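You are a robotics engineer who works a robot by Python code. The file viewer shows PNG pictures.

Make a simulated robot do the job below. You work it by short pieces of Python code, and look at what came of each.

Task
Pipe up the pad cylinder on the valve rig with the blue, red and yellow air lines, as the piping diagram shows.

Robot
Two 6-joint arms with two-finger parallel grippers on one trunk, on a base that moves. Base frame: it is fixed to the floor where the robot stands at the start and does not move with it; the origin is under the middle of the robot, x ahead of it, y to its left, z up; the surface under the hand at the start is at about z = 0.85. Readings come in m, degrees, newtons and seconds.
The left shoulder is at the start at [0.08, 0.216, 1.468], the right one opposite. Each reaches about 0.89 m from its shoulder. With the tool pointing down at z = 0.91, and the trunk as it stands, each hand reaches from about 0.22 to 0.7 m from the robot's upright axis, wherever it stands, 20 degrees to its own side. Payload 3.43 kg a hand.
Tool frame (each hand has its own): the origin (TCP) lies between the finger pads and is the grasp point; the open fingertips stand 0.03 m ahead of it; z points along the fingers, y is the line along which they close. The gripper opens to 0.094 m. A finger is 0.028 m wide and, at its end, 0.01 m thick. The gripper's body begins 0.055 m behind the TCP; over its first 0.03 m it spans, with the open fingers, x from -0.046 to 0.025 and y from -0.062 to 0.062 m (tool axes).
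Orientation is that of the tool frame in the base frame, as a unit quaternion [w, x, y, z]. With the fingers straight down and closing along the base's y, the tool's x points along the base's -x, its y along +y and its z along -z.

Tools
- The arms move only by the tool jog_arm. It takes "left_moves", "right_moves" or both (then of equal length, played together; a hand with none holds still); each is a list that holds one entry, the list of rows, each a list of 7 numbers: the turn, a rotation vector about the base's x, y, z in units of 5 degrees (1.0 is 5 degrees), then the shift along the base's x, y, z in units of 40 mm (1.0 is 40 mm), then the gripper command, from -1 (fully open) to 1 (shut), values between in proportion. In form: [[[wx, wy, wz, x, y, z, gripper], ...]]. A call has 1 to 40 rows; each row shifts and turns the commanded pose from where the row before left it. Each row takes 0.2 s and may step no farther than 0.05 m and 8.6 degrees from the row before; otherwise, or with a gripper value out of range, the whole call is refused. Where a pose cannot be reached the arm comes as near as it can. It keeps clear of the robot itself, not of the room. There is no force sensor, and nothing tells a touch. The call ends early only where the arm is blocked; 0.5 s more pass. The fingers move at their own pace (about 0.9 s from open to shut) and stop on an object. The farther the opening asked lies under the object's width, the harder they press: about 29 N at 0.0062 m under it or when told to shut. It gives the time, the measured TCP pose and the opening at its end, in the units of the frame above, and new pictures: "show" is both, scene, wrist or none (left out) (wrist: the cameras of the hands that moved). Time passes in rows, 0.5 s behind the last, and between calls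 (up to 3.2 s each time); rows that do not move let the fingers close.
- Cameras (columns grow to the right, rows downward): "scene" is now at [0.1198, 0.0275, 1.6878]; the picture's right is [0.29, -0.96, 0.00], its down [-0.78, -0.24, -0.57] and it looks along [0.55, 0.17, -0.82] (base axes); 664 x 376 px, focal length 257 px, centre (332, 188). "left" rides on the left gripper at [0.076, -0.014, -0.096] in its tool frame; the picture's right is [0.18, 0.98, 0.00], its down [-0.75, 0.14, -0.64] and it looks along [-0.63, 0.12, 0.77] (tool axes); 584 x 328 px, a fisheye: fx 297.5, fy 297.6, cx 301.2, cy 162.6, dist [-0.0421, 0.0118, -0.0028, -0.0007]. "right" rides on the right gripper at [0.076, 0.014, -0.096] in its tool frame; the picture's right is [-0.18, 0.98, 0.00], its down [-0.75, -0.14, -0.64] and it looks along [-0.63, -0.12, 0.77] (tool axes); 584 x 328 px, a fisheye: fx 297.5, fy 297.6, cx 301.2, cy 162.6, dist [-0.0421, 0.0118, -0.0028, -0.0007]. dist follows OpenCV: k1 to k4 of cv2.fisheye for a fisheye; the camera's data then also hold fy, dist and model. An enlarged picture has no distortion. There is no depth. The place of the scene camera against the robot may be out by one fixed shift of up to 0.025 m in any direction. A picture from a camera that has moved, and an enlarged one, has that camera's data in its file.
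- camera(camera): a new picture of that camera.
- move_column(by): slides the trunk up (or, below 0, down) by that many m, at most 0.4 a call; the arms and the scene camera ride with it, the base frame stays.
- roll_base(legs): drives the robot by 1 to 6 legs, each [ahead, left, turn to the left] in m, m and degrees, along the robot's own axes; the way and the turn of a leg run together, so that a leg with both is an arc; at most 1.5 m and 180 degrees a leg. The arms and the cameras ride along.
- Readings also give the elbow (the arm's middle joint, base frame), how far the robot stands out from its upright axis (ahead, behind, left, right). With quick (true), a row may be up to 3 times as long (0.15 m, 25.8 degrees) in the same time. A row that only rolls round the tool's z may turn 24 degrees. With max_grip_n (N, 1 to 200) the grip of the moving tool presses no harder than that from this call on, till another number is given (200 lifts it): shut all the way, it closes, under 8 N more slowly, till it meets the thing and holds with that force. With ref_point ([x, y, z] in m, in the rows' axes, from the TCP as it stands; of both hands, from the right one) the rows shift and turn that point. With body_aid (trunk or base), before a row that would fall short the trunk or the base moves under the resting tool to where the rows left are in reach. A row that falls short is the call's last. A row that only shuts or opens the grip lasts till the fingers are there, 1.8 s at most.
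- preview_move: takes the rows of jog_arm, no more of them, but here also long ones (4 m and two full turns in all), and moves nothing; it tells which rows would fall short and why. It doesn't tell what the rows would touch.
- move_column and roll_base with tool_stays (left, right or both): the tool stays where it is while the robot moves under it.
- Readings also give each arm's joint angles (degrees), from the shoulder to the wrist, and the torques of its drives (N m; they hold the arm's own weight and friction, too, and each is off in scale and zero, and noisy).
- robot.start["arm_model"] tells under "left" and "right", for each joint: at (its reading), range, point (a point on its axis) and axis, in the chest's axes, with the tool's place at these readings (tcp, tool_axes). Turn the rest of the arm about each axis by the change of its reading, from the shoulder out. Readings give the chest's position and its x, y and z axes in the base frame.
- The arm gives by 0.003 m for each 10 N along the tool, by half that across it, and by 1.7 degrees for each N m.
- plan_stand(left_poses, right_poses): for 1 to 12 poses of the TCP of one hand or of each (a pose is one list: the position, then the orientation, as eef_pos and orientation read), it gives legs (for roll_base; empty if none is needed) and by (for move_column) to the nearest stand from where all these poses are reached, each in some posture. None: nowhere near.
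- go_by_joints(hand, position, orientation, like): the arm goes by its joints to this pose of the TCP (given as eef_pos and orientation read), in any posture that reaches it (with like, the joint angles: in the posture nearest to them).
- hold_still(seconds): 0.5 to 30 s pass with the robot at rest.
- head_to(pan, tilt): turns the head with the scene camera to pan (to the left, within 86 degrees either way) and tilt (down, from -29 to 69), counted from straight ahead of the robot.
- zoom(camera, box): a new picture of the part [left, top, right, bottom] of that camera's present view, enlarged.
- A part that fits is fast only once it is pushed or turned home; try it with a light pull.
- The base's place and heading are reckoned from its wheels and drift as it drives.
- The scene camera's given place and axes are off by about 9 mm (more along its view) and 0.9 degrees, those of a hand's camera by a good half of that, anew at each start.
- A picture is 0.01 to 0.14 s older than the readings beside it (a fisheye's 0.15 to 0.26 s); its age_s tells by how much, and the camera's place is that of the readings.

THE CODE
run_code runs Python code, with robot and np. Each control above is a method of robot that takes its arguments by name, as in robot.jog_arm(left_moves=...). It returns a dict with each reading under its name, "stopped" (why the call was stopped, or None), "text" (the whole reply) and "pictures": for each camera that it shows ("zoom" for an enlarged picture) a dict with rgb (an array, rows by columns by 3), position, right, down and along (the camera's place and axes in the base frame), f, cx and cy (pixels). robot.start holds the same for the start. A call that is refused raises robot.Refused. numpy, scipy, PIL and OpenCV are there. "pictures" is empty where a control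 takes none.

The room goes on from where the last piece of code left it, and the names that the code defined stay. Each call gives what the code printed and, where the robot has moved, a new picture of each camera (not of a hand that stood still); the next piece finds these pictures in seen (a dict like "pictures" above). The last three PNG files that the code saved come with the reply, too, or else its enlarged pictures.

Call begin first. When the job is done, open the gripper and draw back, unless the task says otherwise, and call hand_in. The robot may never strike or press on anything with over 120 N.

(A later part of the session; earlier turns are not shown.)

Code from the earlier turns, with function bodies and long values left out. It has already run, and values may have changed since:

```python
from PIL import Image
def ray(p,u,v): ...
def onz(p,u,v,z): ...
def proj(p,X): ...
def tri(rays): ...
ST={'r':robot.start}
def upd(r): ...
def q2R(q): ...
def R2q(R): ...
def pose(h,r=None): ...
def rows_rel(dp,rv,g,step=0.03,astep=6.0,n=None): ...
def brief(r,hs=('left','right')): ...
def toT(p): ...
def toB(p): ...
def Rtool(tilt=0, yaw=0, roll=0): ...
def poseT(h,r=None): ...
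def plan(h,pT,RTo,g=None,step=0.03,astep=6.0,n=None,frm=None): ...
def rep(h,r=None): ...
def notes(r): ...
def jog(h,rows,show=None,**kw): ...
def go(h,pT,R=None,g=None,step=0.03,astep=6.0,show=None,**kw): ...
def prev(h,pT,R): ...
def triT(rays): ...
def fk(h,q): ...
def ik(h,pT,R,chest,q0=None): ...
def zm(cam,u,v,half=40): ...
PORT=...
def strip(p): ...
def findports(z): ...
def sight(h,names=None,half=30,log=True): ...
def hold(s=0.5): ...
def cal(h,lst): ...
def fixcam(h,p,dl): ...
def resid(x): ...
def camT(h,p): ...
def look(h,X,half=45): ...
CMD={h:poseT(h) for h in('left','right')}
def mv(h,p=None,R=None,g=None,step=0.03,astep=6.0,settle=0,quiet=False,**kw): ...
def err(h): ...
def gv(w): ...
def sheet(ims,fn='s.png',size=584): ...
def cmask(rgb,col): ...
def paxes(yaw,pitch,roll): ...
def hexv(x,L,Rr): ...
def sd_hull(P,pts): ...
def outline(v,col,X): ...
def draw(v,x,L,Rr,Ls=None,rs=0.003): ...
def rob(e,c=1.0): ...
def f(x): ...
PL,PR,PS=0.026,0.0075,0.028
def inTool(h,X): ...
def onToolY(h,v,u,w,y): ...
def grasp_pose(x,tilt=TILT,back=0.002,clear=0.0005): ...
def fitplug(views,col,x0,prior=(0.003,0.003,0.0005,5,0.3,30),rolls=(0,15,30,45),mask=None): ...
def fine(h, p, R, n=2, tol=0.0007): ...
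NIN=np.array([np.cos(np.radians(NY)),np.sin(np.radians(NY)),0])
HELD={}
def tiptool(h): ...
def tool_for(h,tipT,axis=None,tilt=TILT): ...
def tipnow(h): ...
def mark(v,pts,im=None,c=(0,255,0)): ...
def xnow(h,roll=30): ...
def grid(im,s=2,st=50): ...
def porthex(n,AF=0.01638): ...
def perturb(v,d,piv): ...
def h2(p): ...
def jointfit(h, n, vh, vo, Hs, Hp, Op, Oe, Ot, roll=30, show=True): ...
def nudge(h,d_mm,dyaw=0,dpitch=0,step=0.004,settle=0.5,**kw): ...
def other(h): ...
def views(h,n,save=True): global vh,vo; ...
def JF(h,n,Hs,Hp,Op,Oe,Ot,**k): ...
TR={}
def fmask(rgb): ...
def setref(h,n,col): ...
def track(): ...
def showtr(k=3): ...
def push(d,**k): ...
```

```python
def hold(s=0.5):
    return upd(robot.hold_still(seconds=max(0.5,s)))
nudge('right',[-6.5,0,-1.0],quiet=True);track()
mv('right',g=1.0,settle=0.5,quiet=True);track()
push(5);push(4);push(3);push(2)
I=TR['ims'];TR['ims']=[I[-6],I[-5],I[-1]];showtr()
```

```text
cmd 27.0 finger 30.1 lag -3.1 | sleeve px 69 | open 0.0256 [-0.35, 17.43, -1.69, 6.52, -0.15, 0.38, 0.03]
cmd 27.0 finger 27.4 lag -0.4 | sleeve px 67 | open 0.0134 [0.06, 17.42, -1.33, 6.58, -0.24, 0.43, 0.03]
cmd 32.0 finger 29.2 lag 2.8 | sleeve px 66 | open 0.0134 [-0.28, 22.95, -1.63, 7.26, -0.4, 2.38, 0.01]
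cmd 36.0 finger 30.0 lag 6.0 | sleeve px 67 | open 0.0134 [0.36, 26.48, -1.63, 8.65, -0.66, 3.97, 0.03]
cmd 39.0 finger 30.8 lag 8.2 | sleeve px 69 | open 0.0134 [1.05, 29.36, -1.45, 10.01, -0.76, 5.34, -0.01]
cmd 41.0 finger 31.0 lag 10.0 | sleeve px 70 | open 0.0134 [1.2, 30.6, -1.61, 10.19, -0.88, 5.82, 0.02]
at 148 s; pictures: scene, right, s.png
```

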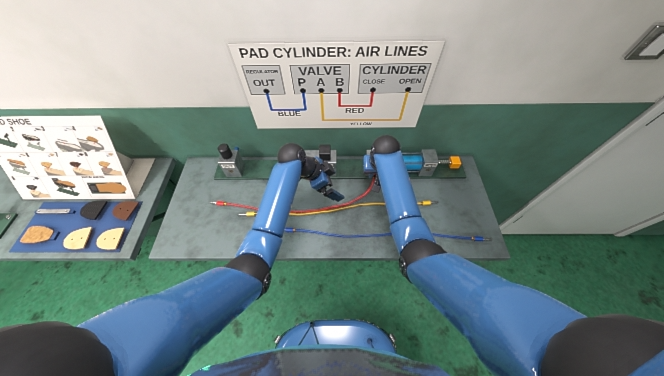

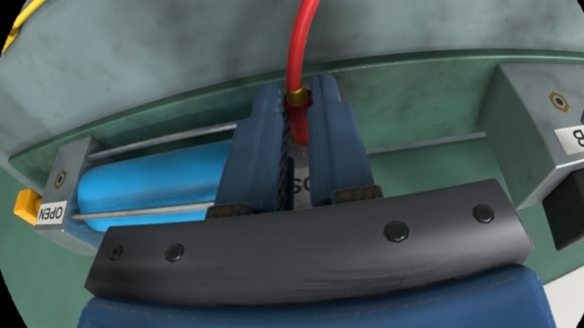

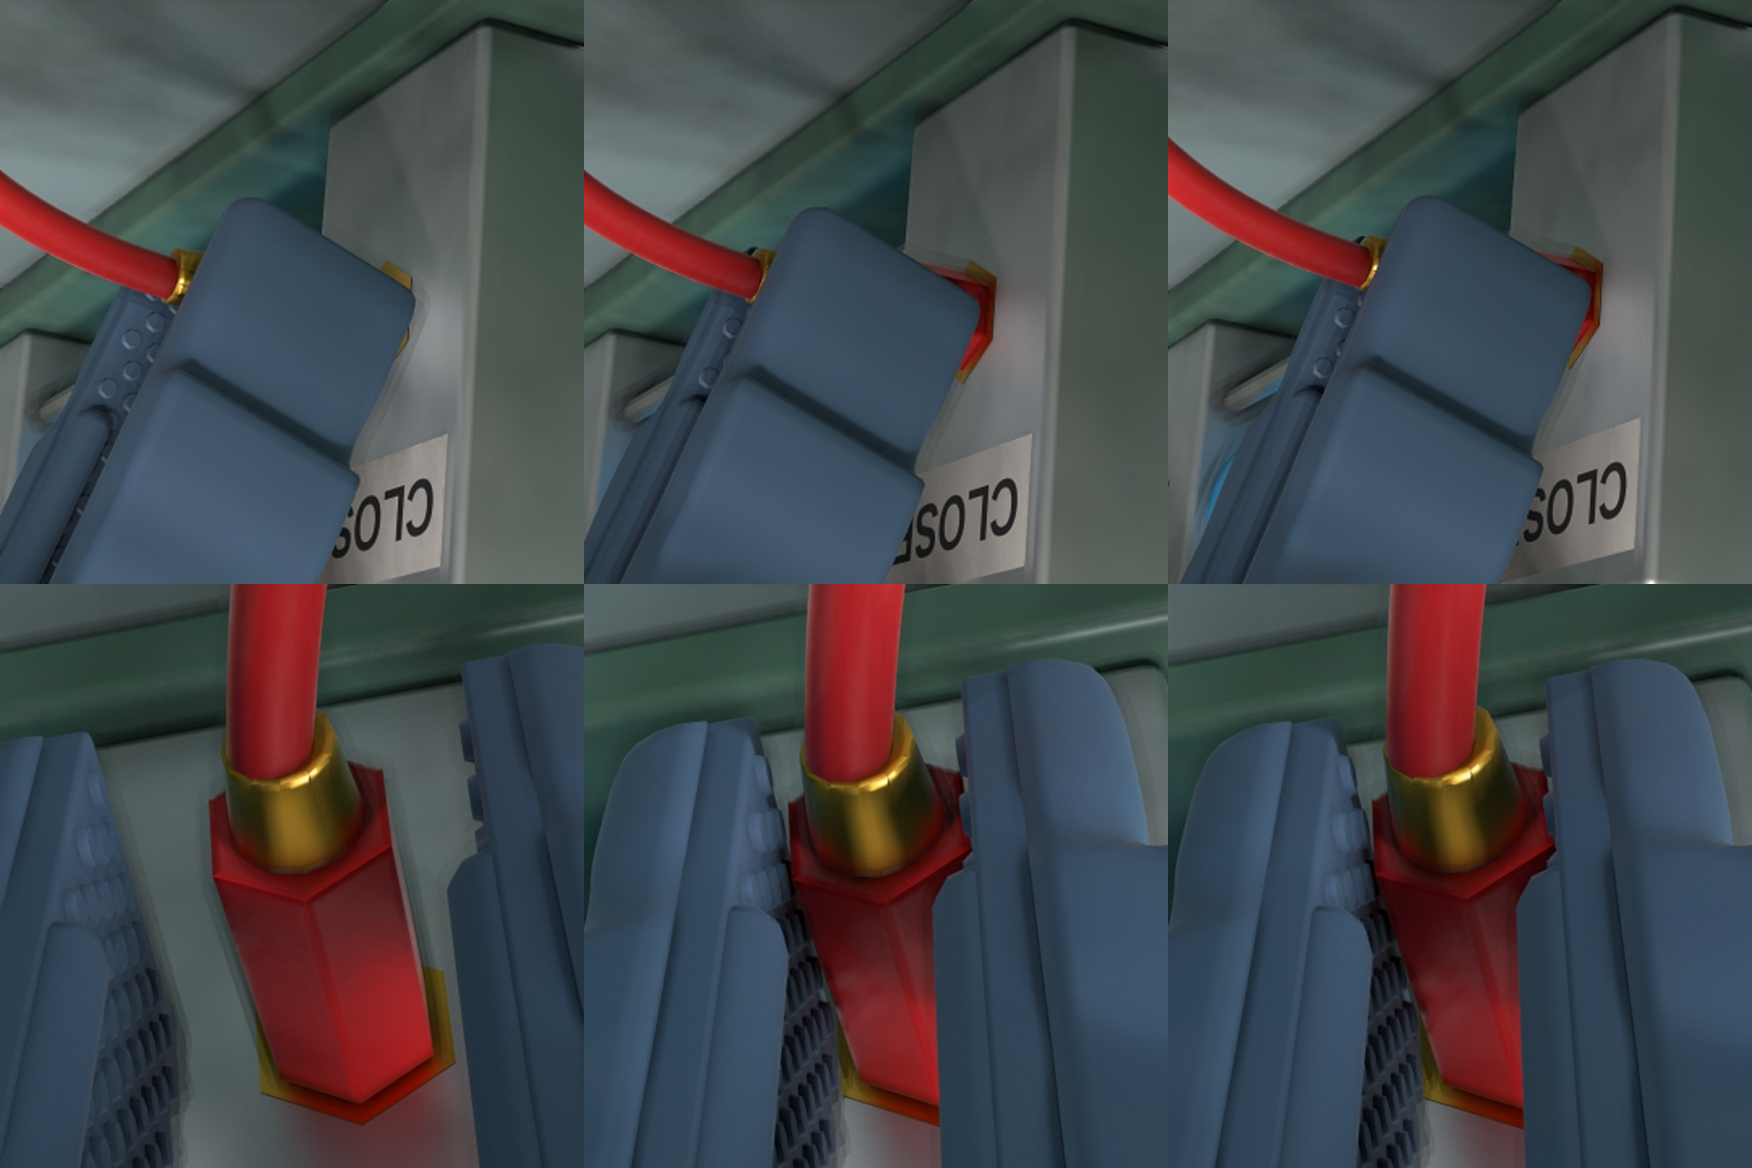

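```python
push(-14);push(-4);push(-2);push(-2)
showtr()
```

```text
cmd 27.0 finger 27.0 lag 0.0 | sleeve px 74 | open 0.0134 [-0.41, 17.32, -1.32, 6.85, -0.24, 0.26, -0.06]
cmd 23.0 finger 26.1 lag -3.1 | sleeve px 74 | open 0.0134 [-0.85, 13.02, -1.6, 5.33, 0.07, -1.35, 0.0]
cmd 21.0 finger 25.4 lag -4.4 | sleeve px 72 | open 0.0134 [-1.01, 11.32, -1.26, 5.39, 0.16, -2.08, 0.0]
cmd 19.0 finger 24.4 lag -5.4 | sleeve px 48 | open 0.0134 [-1.54, 11.59, -1.63, 5.3, 0.17, -1.9, -0.03]
at 153 s; pictures: scene, left, s.png
```

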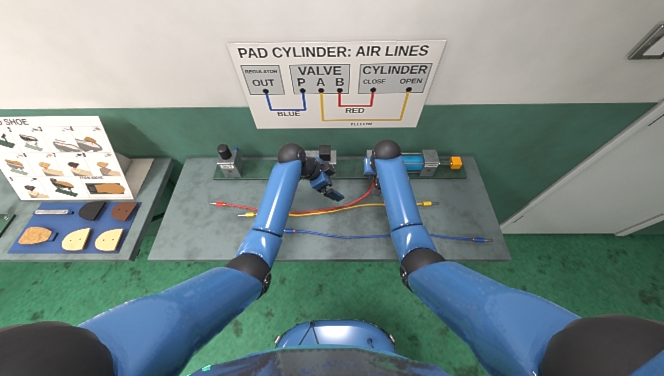

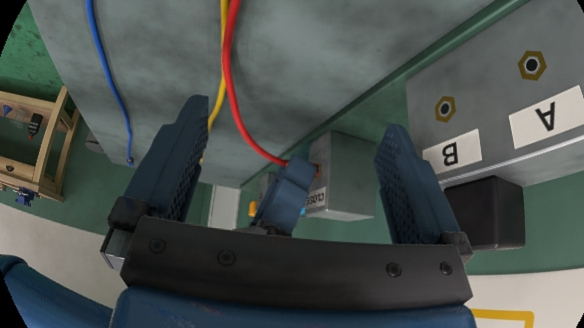

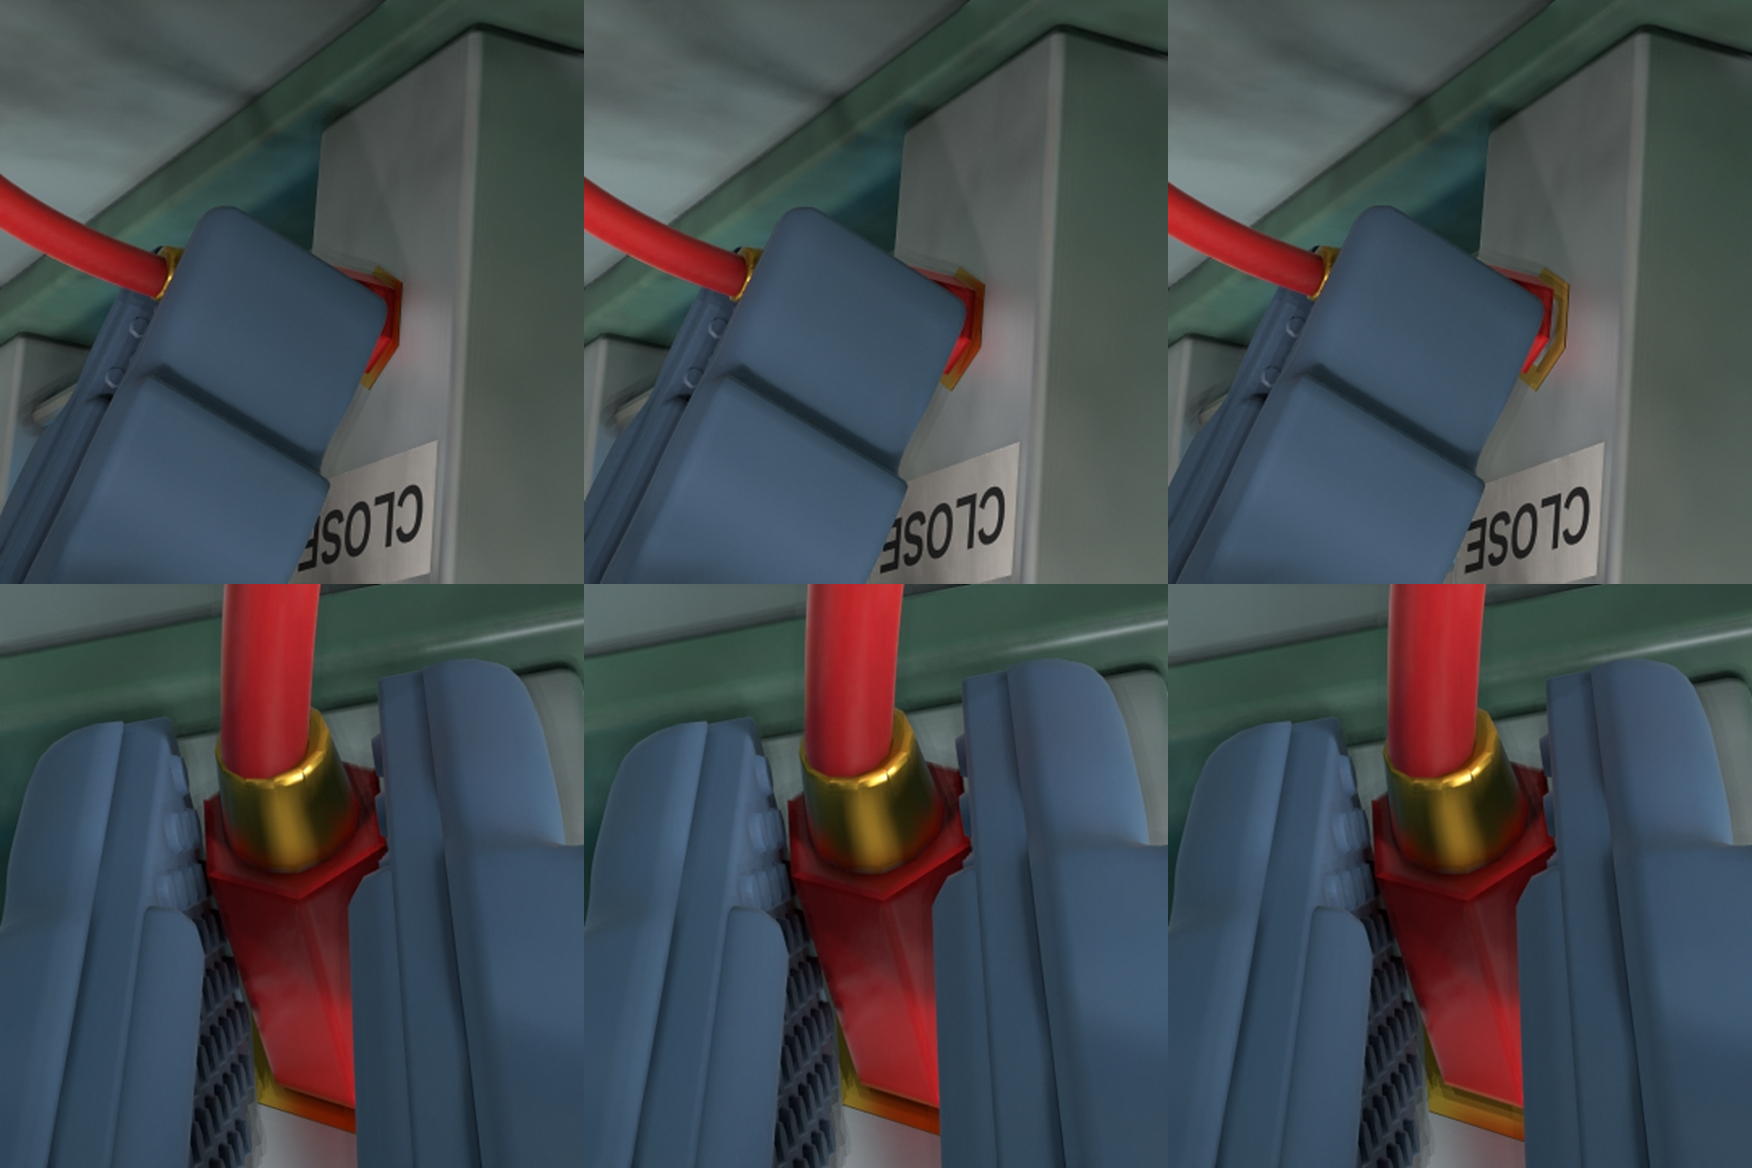

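```python
push(11);push(4);push(2);push(-9)
mv('right',g=gv(0.03),settle=0.5,quiet=True);track()
mv('right',CMD['right'][0]+[-0.01,0,0.02],step=0.01,quiet=True)
mv('right',CMD['right'][0]+[-0.03,0,0.04],step=0.02,settle=0.5);track()
showtr()
```

```text
cmd 30.0 finger 26.5 lag 3.5 | sleeve px 47 | open 0.0134 [1.18, 22.18, -1.7, 8.15, -0.85, 2.35, 0.01]
cmd 34.0 finger 29.1 lag 4.9 | sleeve px 68 | open 0.0134 [1.2, 23.92, -1.21, 7.67, -0.9, 2.76, 0.09]
cmd 36.0 finger 29.9 lag 6.1 | sleeve px 68 | open 0.0134 [1.6, 26.5, -1.49, 8.67, -1.11, 3.81, 0.03]
cmd 27.0 finger 27.7 lag -0.7 | sleeve px 71 | open 0.0134 [-0.64, 17.35, -1.55, 6.61, -0.14, 0.58, 0.01]
cmd 27.0 finger 30.8 lag -3.8 | sleeve px 76 | open 0.0294 [-0.76, 17.25, -1.22, 6.57, -0.06, 0.38, 0.03]
right at [ 0.6819 -0.0142  0.9856] err mm [-0.8 -2.7 -0.2] deg [ 0.2 -0.3  0.3] open 0.0294 [-7.9, 17.7, 0.0, 92.7, -2.7, -90.9, 8.2]
cmd -13.0 finger nan lag nan | sleeve px -168 | open 0.0294 [-0.33, 16.02, -1.44, 6.25, -0.1, 0.44, 0.02]
at 163 s; pictures: scene, right, s.png
```

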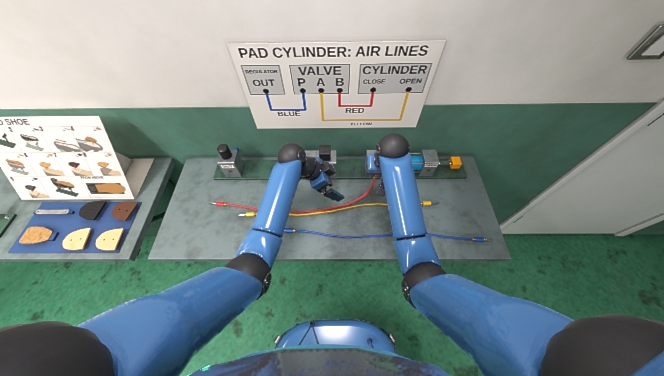

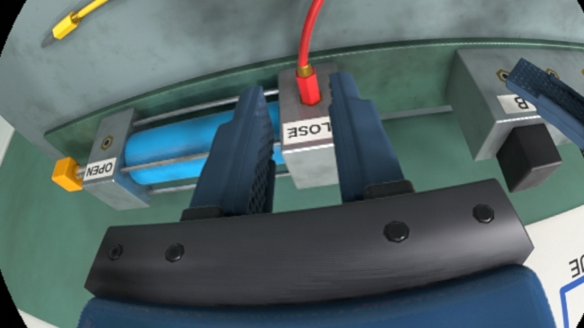

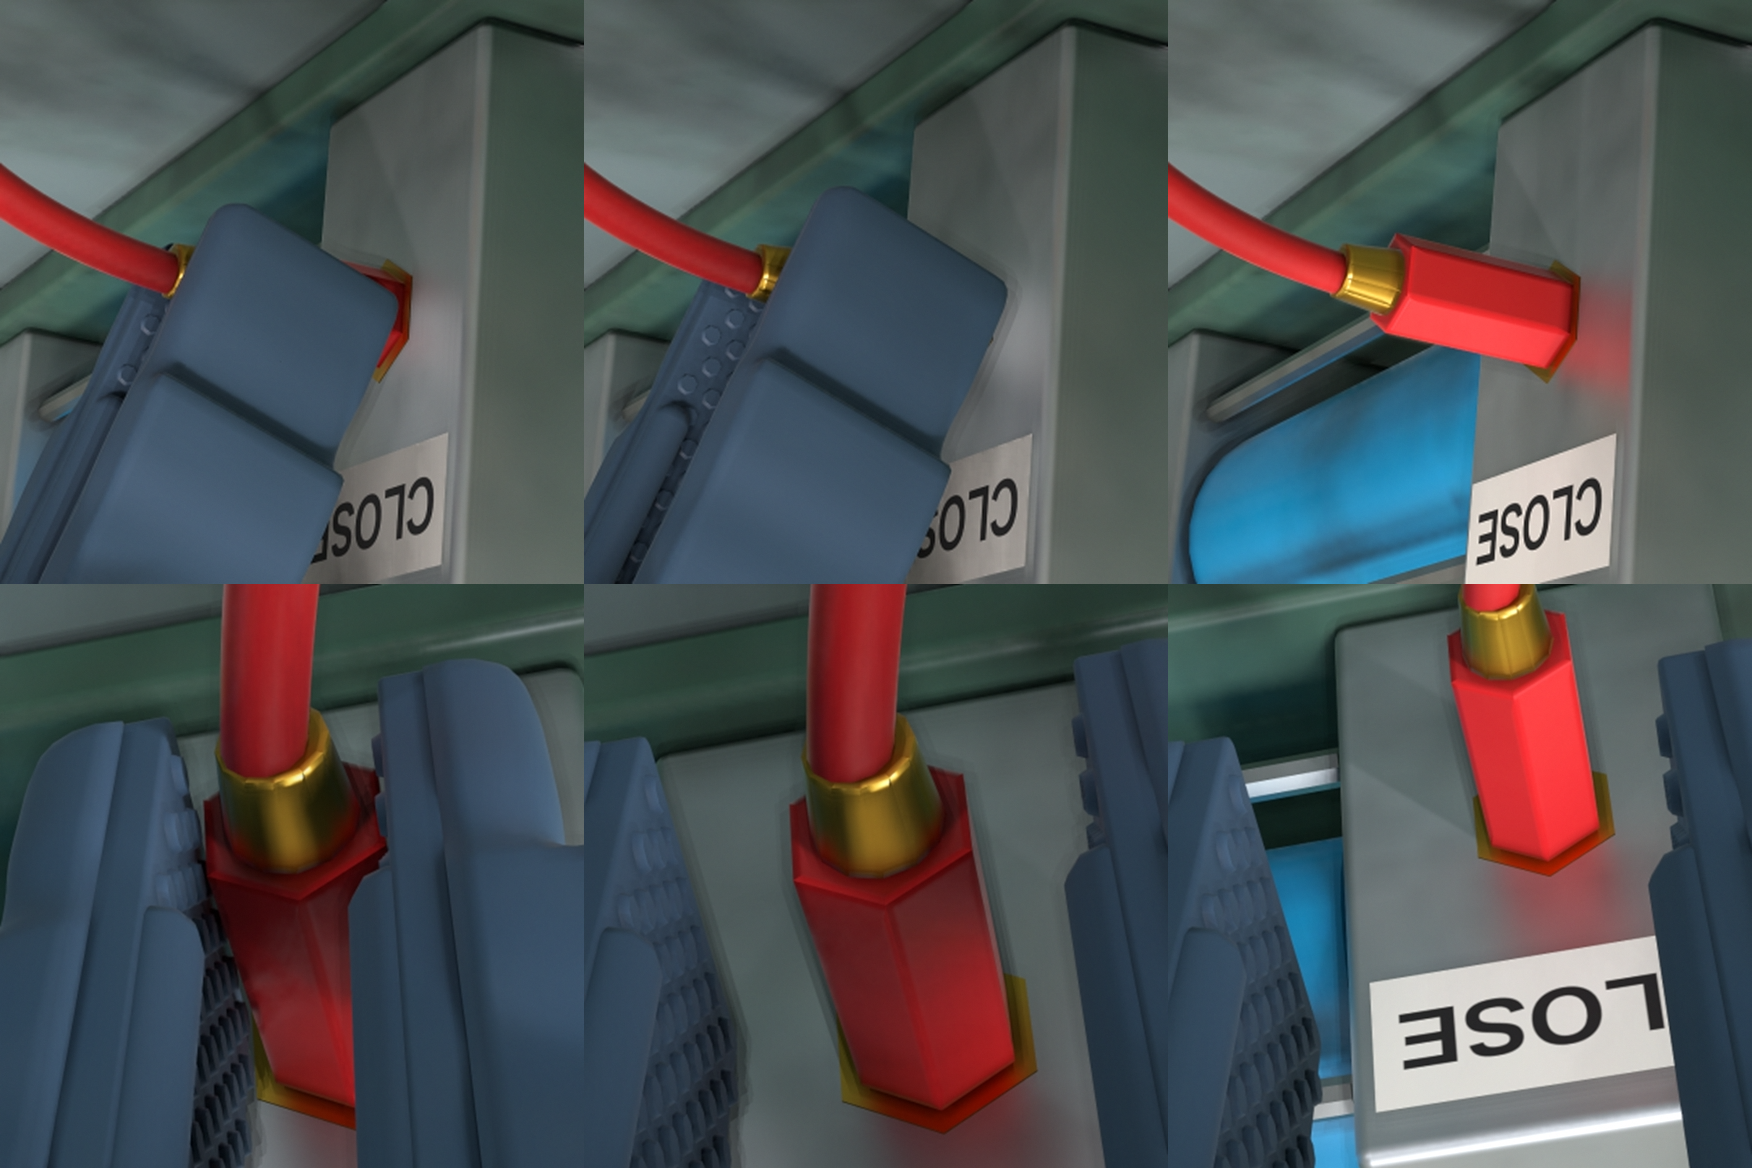

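```python
def scene(box=(140,135,520,270)):
    return camT('scene',robot.zoom(camera='scene',box=list(box))['pictures']['zoom'])
mv('right',[0.62,-0.08,1.0],Rtool(25),quiet=True)
mv('left',CMD['left'][0]+[-0.03,0.03,0.04],quiet=True)
mv('left',[0.58,0.48,0.98],Rtool(20,30),quiet=True)
S=camT('scene',robot.camera(camera='scene')['pictures']['scene'])
print(onz(S,220,204,0.857),'check CLOSE',proj(S,PORT['CLOSE']),'yelL',onz(S,250,215,0.857))
X=np.array([0.63,0.53,0.857])
V=[look('left',X,60)]
mv('left',[0.62,0.47,0.95],Rtool(20,85),g=gv(0.032),settle=0.5)
V.append(look('left',X,60))
sheet([mark(v,[X]) for v in V])
```

```text
[0.6326 0.5332 0.857 ] check CLOSE [[374.2359 169.6722]] yelL [0.5899 0.4205 0.857 ]
left at [0.6196 0.4693 0.9502] err mm [-0.4 -0.7  0.2] deg [ 0.1 -0.1 -0.1] open 0.0316 [5.5, 16.5, 0.0, 87.9, -20.0, -99.7, 75.1]
at 172 s; pictures: scene, right, left, s.png
```

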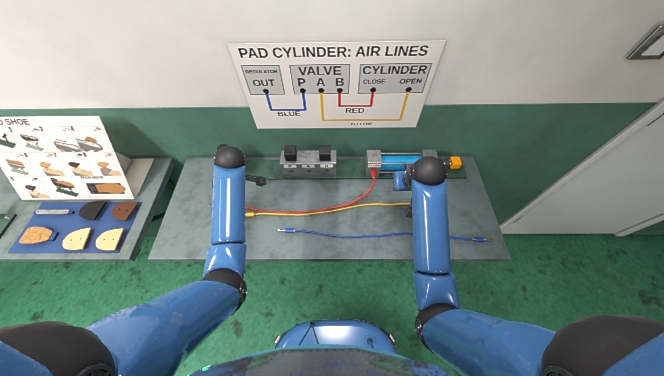

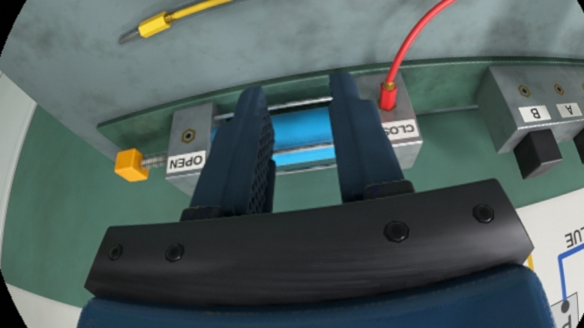

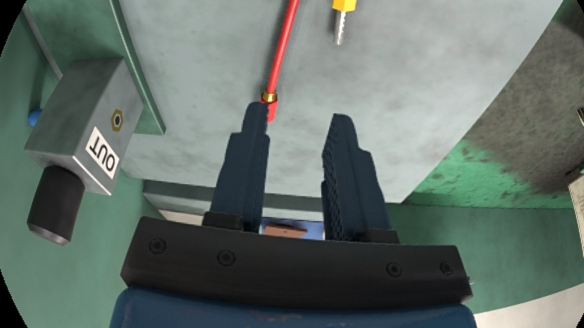

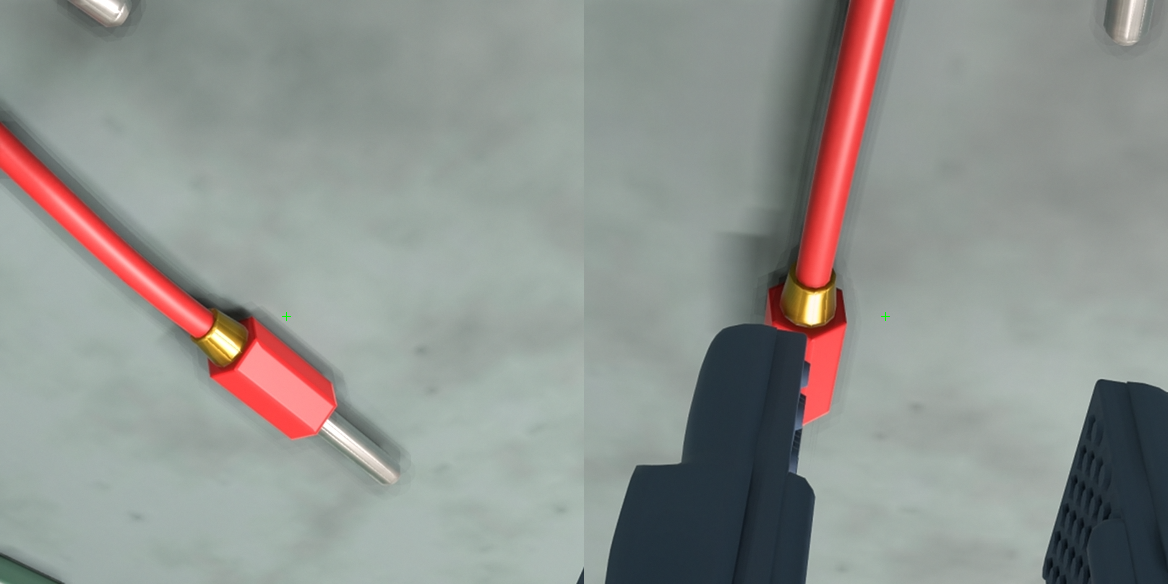

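```python
c0=onz(V[0],277,380,0.857);t0=onz(V[0],390,478,0.857);yaw0=np.degrees(np.arctan2(*(t0-c0)[1::-1]));print(c0,yaw0)
PRI=(0.005,0.005,0.0003,5,0.2,30)
x1=fitplug([V[0]],'red',np.r_[c0,yaw0,0,30],prior=PRI)
def pregrasp(h,x,col,up=0.025):
    gp,gR=grasp_pose(x,back=0.004,clear=0.0015)
    mv(h,gp+[0,0,up],gR,step=0.02,settle=0.5)
    v=look(h,x[:3],55)
    x2=fitplug([v],col,np.r_[x[:2],0.857,x[3],0,x[5]],prior=PRI)
    return v,x2
v,x2=pregrasp('left',x1,'red')
sheet([draw(V[0],x1,PL,PR,PS),draw(v,x2,PL,PR,PS)])
```

```text
[0.645 0.541 0.857] 80.8243193520715
plug [ 0.6456  0.5401  0.857  82.9    -0.0053 18.9098] cost 1.1
left at [0.6434 0.5252 0.9081] err mm [-0.4 -0.8 -0.4] deg [ 0.  -0.2  0.1] open 0.0316 [11.9, 21.0, 0.0, 73.6, -18.8, -87.7, 70.6]
plug [ 0.6454  0.5411  0.8566 83.6097 -0.0804 20.2524] cost 7.8
at 173 s; pictures: scene, left, s.png
```

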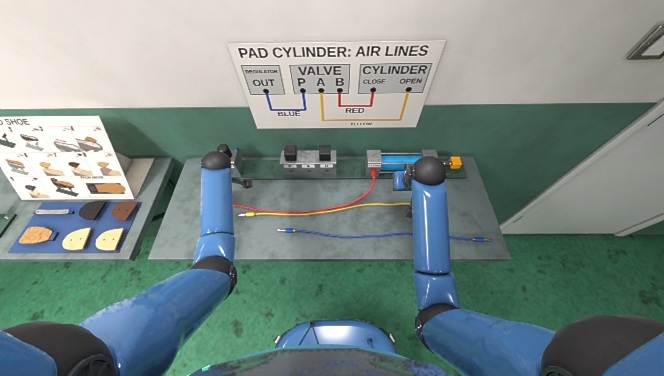

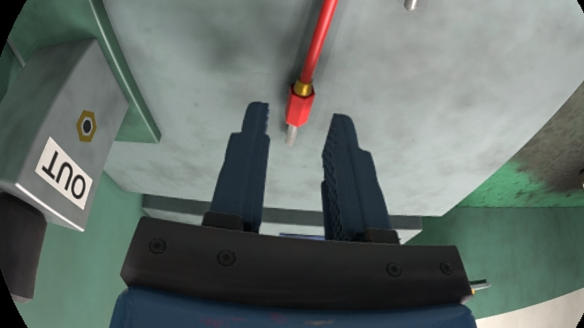

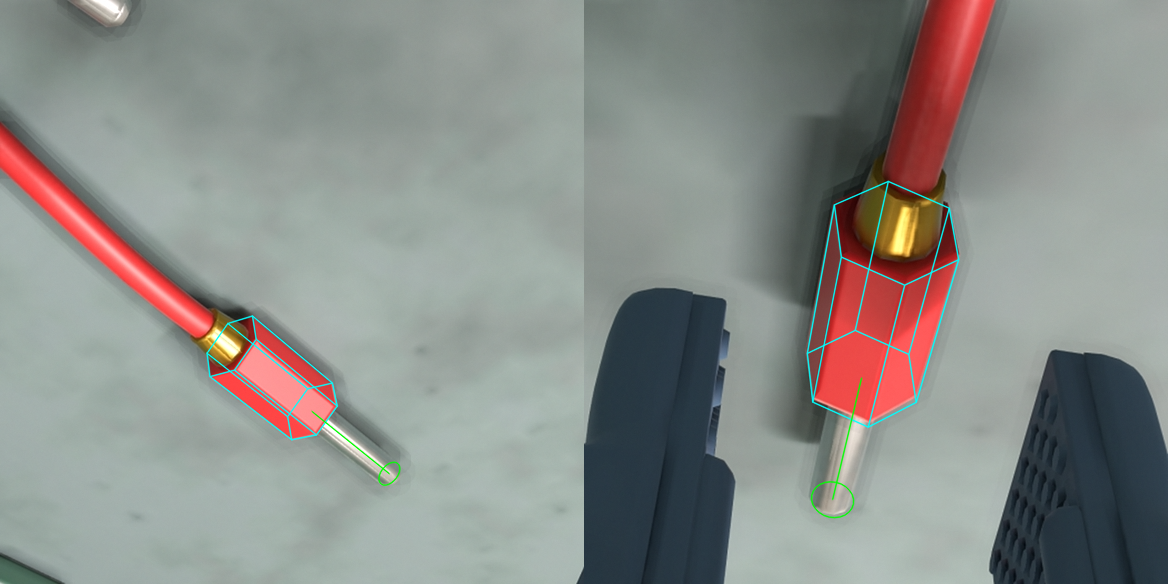

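```python
def grasp(h,x,dz=0.0):
    gp,gR=grasp_pose(x,back=0.004,clear=0.001);gp=gp+[0,0,dz]
    mv(h,gp+[0,0,0.006],gR,step=0.008,quiet=True)
    mv(h,gp,gR,step=0.003,settle=0.5);print(ST['r'][h+'_joint torques'])
    va=look(h,x[:3],55)
    mv(h,g=1.0,settle=0.5)
    a=paxes(x[3],0,0)[:,0];HELD[h]=((x[:3]-gp)@gR*[1,0,1],a@gR)
    mv(h,gp+[0,0,0.03],gR,step=0.01,settle=0.5);print(ST['r'][h+'_joint torques'])
    vb=look(h,x[:3]+[0,0,0.03],55)
    sheet([va['rgb'],draw(vb,xnow(h),PL,PR,PS)]);print(HELD[h])
xm=(x1+x2)/2;xm[2]=0.857
grasp('left',xm)
```

```text
left at [0.644  0.5265 0.8835] err mm [ 0.2 -0.   0.5] deg [ 0.  -0.2 -0.2] open 0.0316 [12.0, 21.6, 0.0, 68.2, -19.0, -83.2, 72.1]
[-0.18, 18.6, 0.63, 7.5, -0.27, -0.02, -0.08]
left at [0.6428 0.5259 0.884 ] err mm [-1.  -0.6  1. ] deg [ 0.1 -0.2 -0.2] open 0.0131 [12.0, 21.5, 0.0, 68.3, -19.0, -83.3, 72.1]
left at [0.6434 0.5252 0.913 ] err mm [-0.4 -1.3  0. ] deg [-0.1 -0.3 -0.3] open 0.0131 [11.9, 21.0, 0.0, 74.4, -18.8, -88.6, 70.3]
[-0.01, 20.15, 0.7, 8.21, -0.43, 0.0, -0.09]
(array([-0.0045,  0.    ,  0.0293]), array([-0.9397, -0.    ,  0.342 ]))
at 178 s; pictures: scene, left, s.png
```

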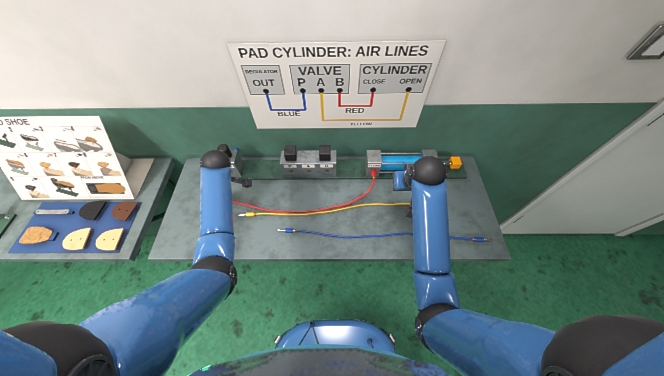

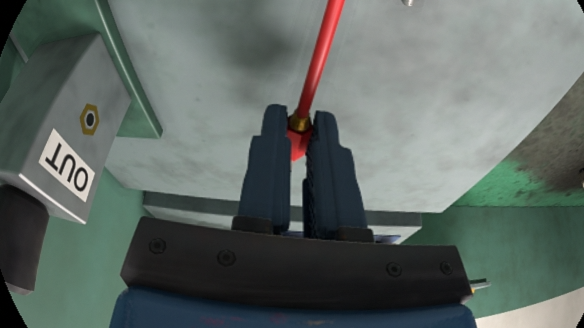

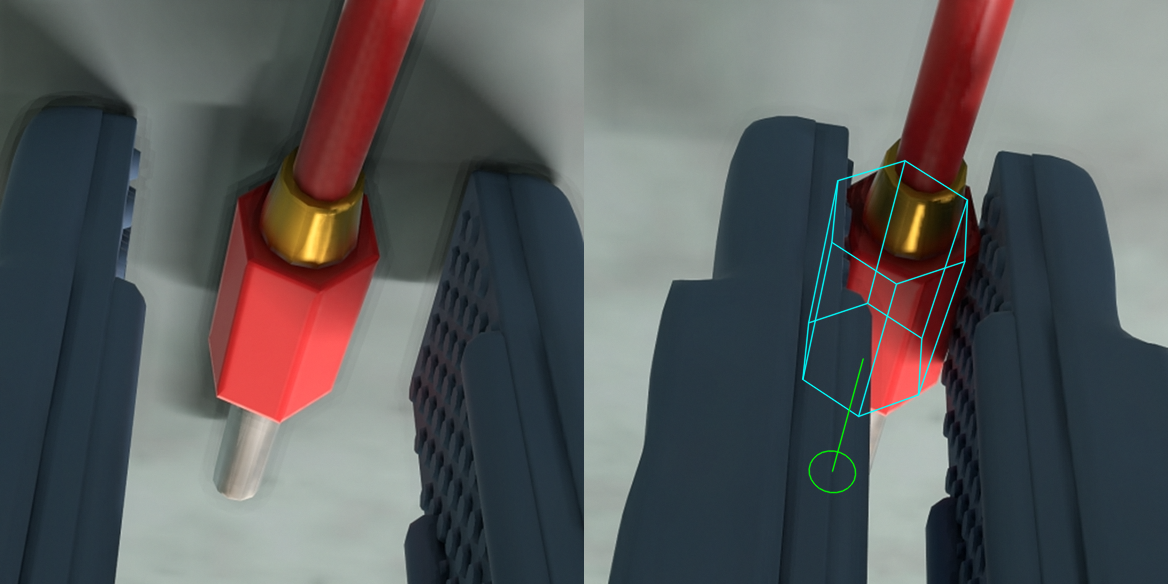

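```python
mv('left',[0.63,0.48,0.99],Rtool(20,70),quiet=True)
mv('left',[0.63,0.37,1.0],Rtool(20,45),step=0.02,astep=5,settle=0.5)
a=scene()
mv('left',[0.63,0.26,1.0],Rtool(20,20),step=0.02,astep=5,settle=0.5)
b=scene()
Image.fromarray(np.vstack([a['rgb'],b['rgb']])).save('s.png')
```

```text
left at [0.6305 0.3682 0.9999] err mm [ 0.5 -1.8 -0.1] deg [-0.1 -0.4 -0.1] open 0.0131 [-5.0, 12.9, 0.0, 102.0, -15.4, -101.0, 44.9]
left at [0.6297 0.2595 0.9996] err mm [-0.3 -0.5 -0.4] deg [ 0.2 -0.1  0.1] open 0.0131 [-16.6, 12.9, 0.0, 102.1, -12.0, -98.5, 33.1]
at 184 s; pictures: scene, left, s.png
```

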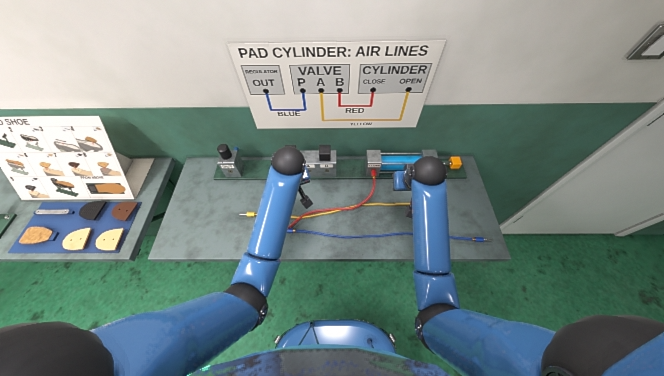

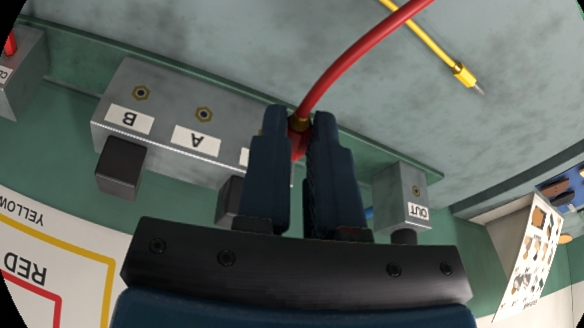

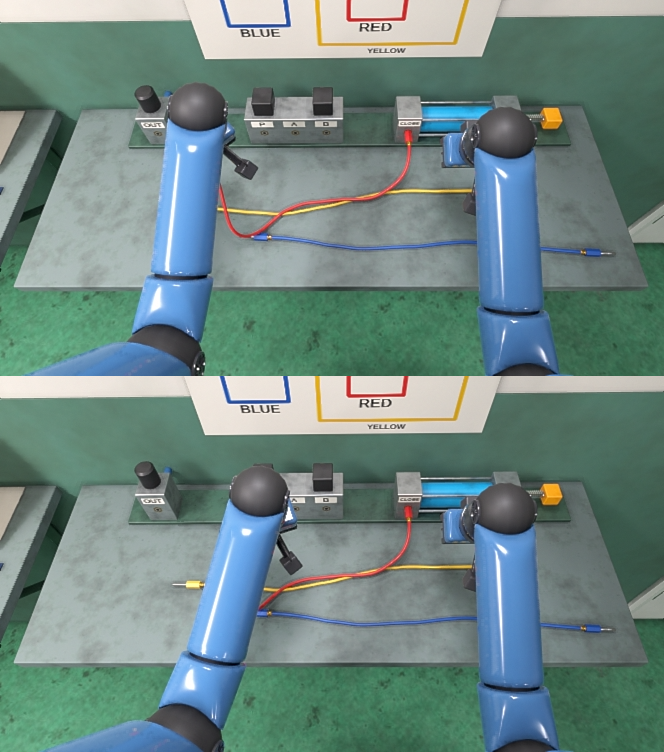

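```python
mv('right',[0.60,-0.28,1.0],Rtool(25),quiet=True)
mv('left',[0.57,0.15,1.02],Rtool(25,10),step=0.02,astep=5,settle=0.5)
a=scene()
mv('left',[0.60,0.05,1.02],Rtool(25,0),step=0.02,astep=5,settle=0.5)
b=scene()
Image.fromarray(np.vstack([a['rgb'],b['rgb']])).save('s.png')
```

```text
left at [0.57   0.1493 1.0187] err mm [ 0.  -0.7 -1.3] deg [-0.1 -0.   0.2] open 0.0131 [-34.3, 9.4, 0.0, 109.3, -17.3, -99.6, 38.5]
left at [0.6003 0.0488 1.0189] err mm [ 0.3 -1.2 -1.1] deg [-0.3  0.  -0.2] open 0.0131 [-40.8, 20.4, 0.0, 93.5, -15.7, -94.2, 36.7]
at 190 s; pictures: scene, right, left, s.png
```

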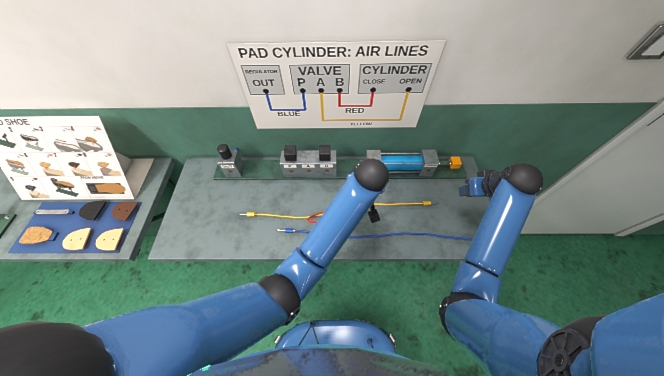

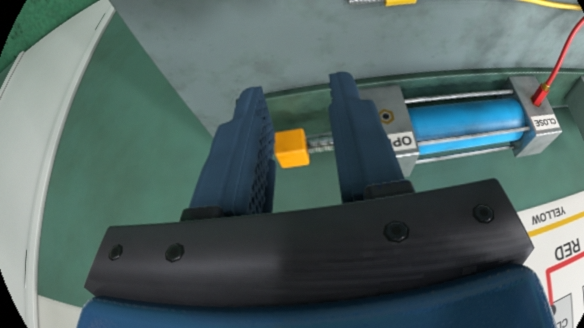

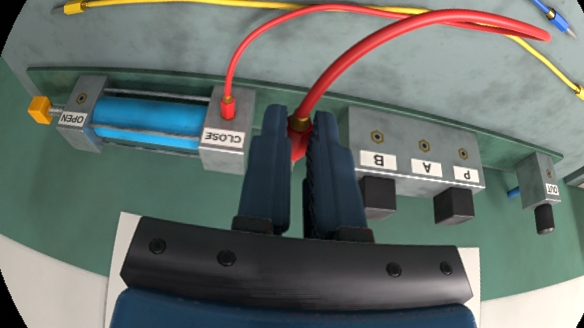

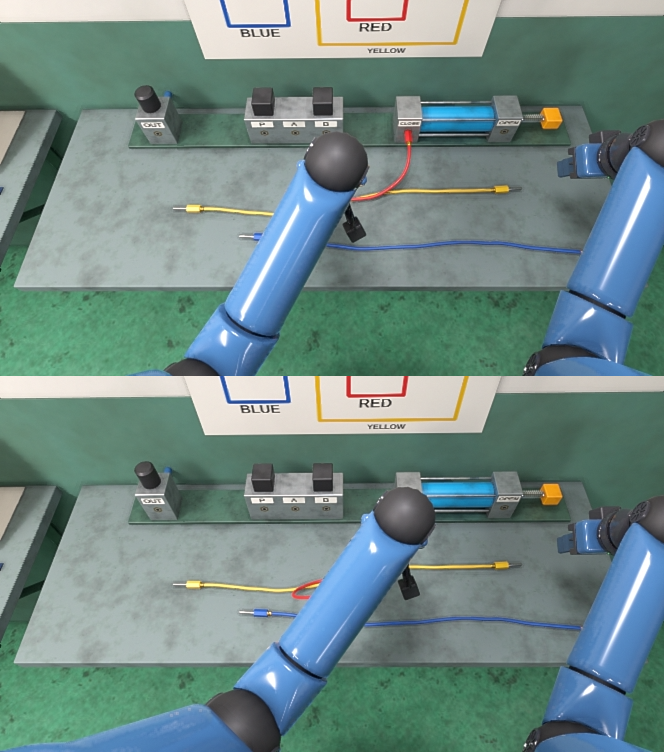

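```python
ch=toT(ST['r']['chest position'])
for pp,a in [([0.50,0.10,1.15],(45,0,0)),([0.50,0.10,1.22],(55,0,0)),([0.45,0.08,1.12],(45,-10,0))]:
    print(ik('left',np.array(pp),Rtool(*a),ch))
mv('left',[0.52,0.08,1.16],Rtool(45,0),step=0.02,astep=5,settle=0.5)
a=scene()
Image.fromarray(a['rgb']).save('s.png')
```

```text
(array([ -53.,    7.,  131.,  -35., -104.,   33.]), 0.0)
(array([ -56.,   11.,  137.,  -44., -104.,   27.]), 0.0)
(array([-60.,  -1., 134., -33., -99.,  34.]), 0.0)
left at [0.5202 0.0808 1.1596] err mm [ 0.2  0.8 -0.4] deg [-0.3  0.1 -0.4] open 0.0131 [-51.9, 11.9, 0.0, 127.2, -34.6, -104.2, 32.0]
at 193 s; pictures: scene, left, s.png
```

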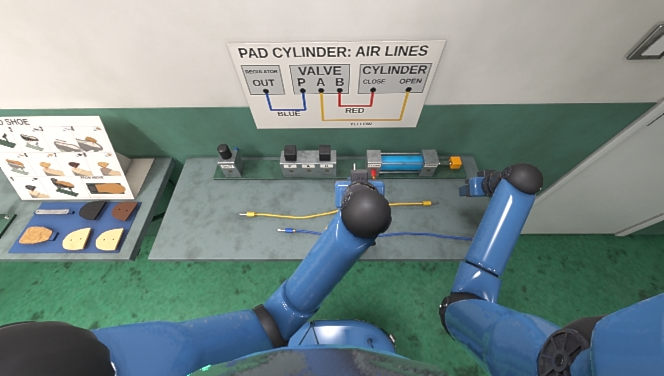

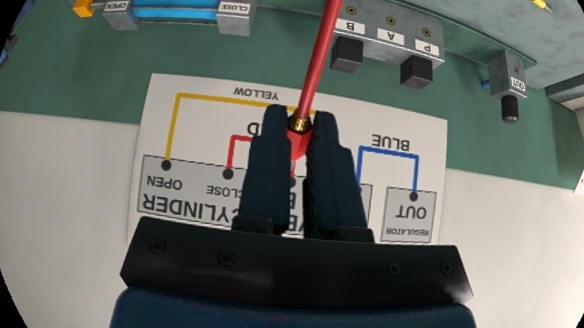

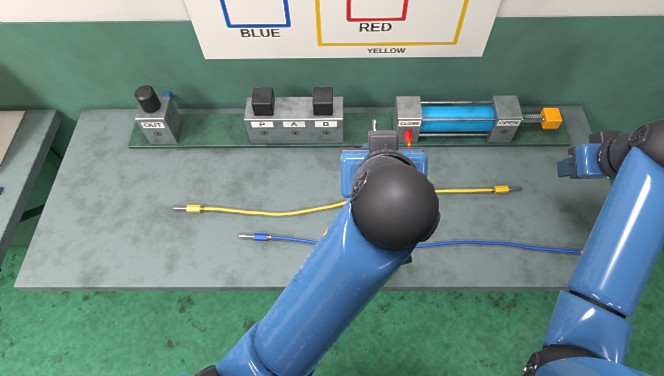

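```python
mv('left',[0.52,0.15,1.02],Rtool(28,0),step=0.02,astep=5,quiet=True)
p,R=tool_for('left',PORT['B']-0.025*NIN)
mv('left',p+[-0.03,0,0.015],R,step=0.02,quiet=True)
mv('left',p,R,step=0.015,settle=0.5)
print(ik('right',np.array([0.66,0.0,0.965]),Rtool(30,72),ch))
mv('right',[0.61,-0.12,1.0],Rtool(28,35),g=-1.0,quiet=True)
mv('right',[0.66,0.0,0.965],Rtool(30,72),settle=0.5)
vo=look('right',PORT['B']-0.02*NIN,45)
sheet([mark(vo,[PORT['B']],draw(vo,xnow('left'),PL,PR,PS))],size=800)
```

```text
left at [0.6745 0.1564 0.9258] err mm [ 0.8 -1.5  0.8] deg [ 0.  -0.4  0. ] open 0.0131 [-24.1, 21.2, 0.0, 76.5, -8.1, -79.1, 23.6]
(array([  2.,  19.,  85.,  29., -94., -70.]), 0.0)
right at [0.6586 0.0007 0.9662] err mm [-1.4  0.7  1.2] deg [0.1 0.1 0. ] open 0.0939 [2.7, 18.2, 0.0, 85.6, 29.0, -94.5, -69.9]
at 204 s; pictures: scene, right, left, s.png
```

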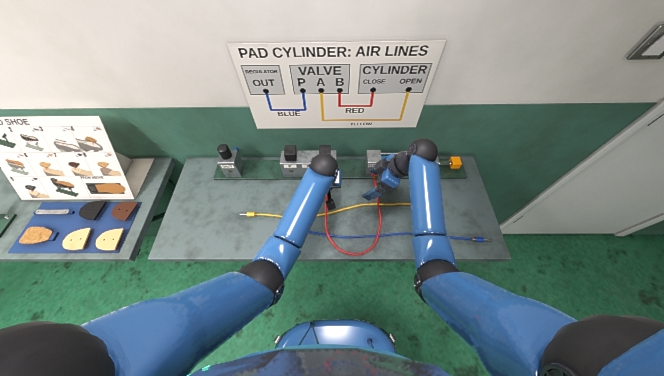

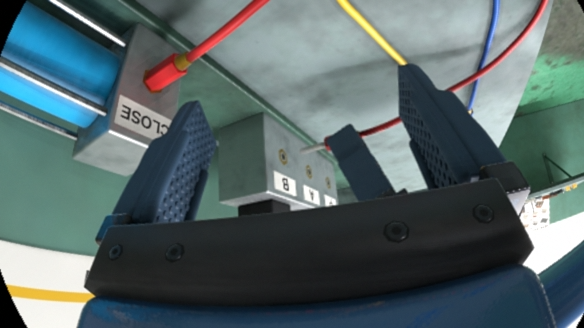

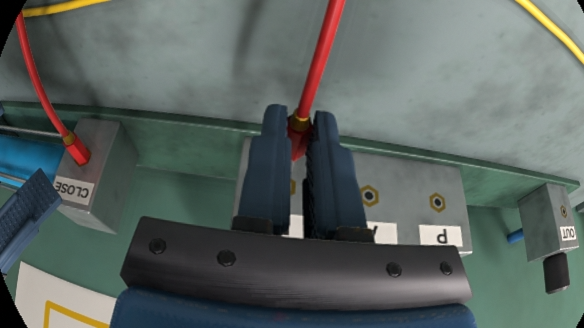

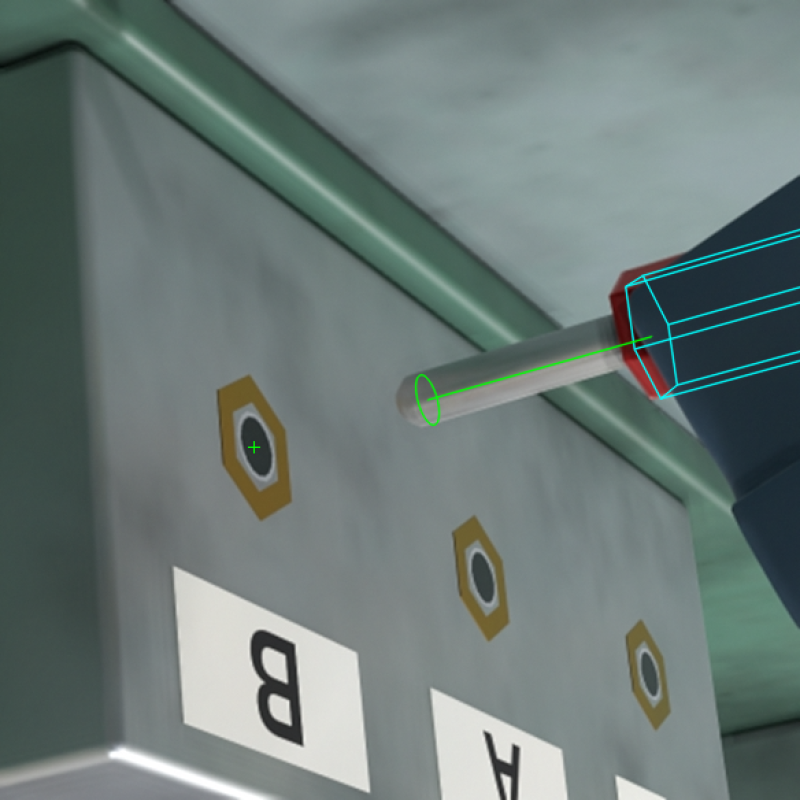

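```python
nudge('left',[14,0,0],step=0.007)
views('left','B')
```

```text
left at [0.6885 0.1549 0.9253] err mm [ 0.7 -2.8  0.3] deg [-0.  -0.2  0. ] open 0.0131 [-23.5, 23.3, 0.0, 73.0, -7.9, -77.7, 23.2]
at 205 s; pictures: scene, left, a.png, b.png
```

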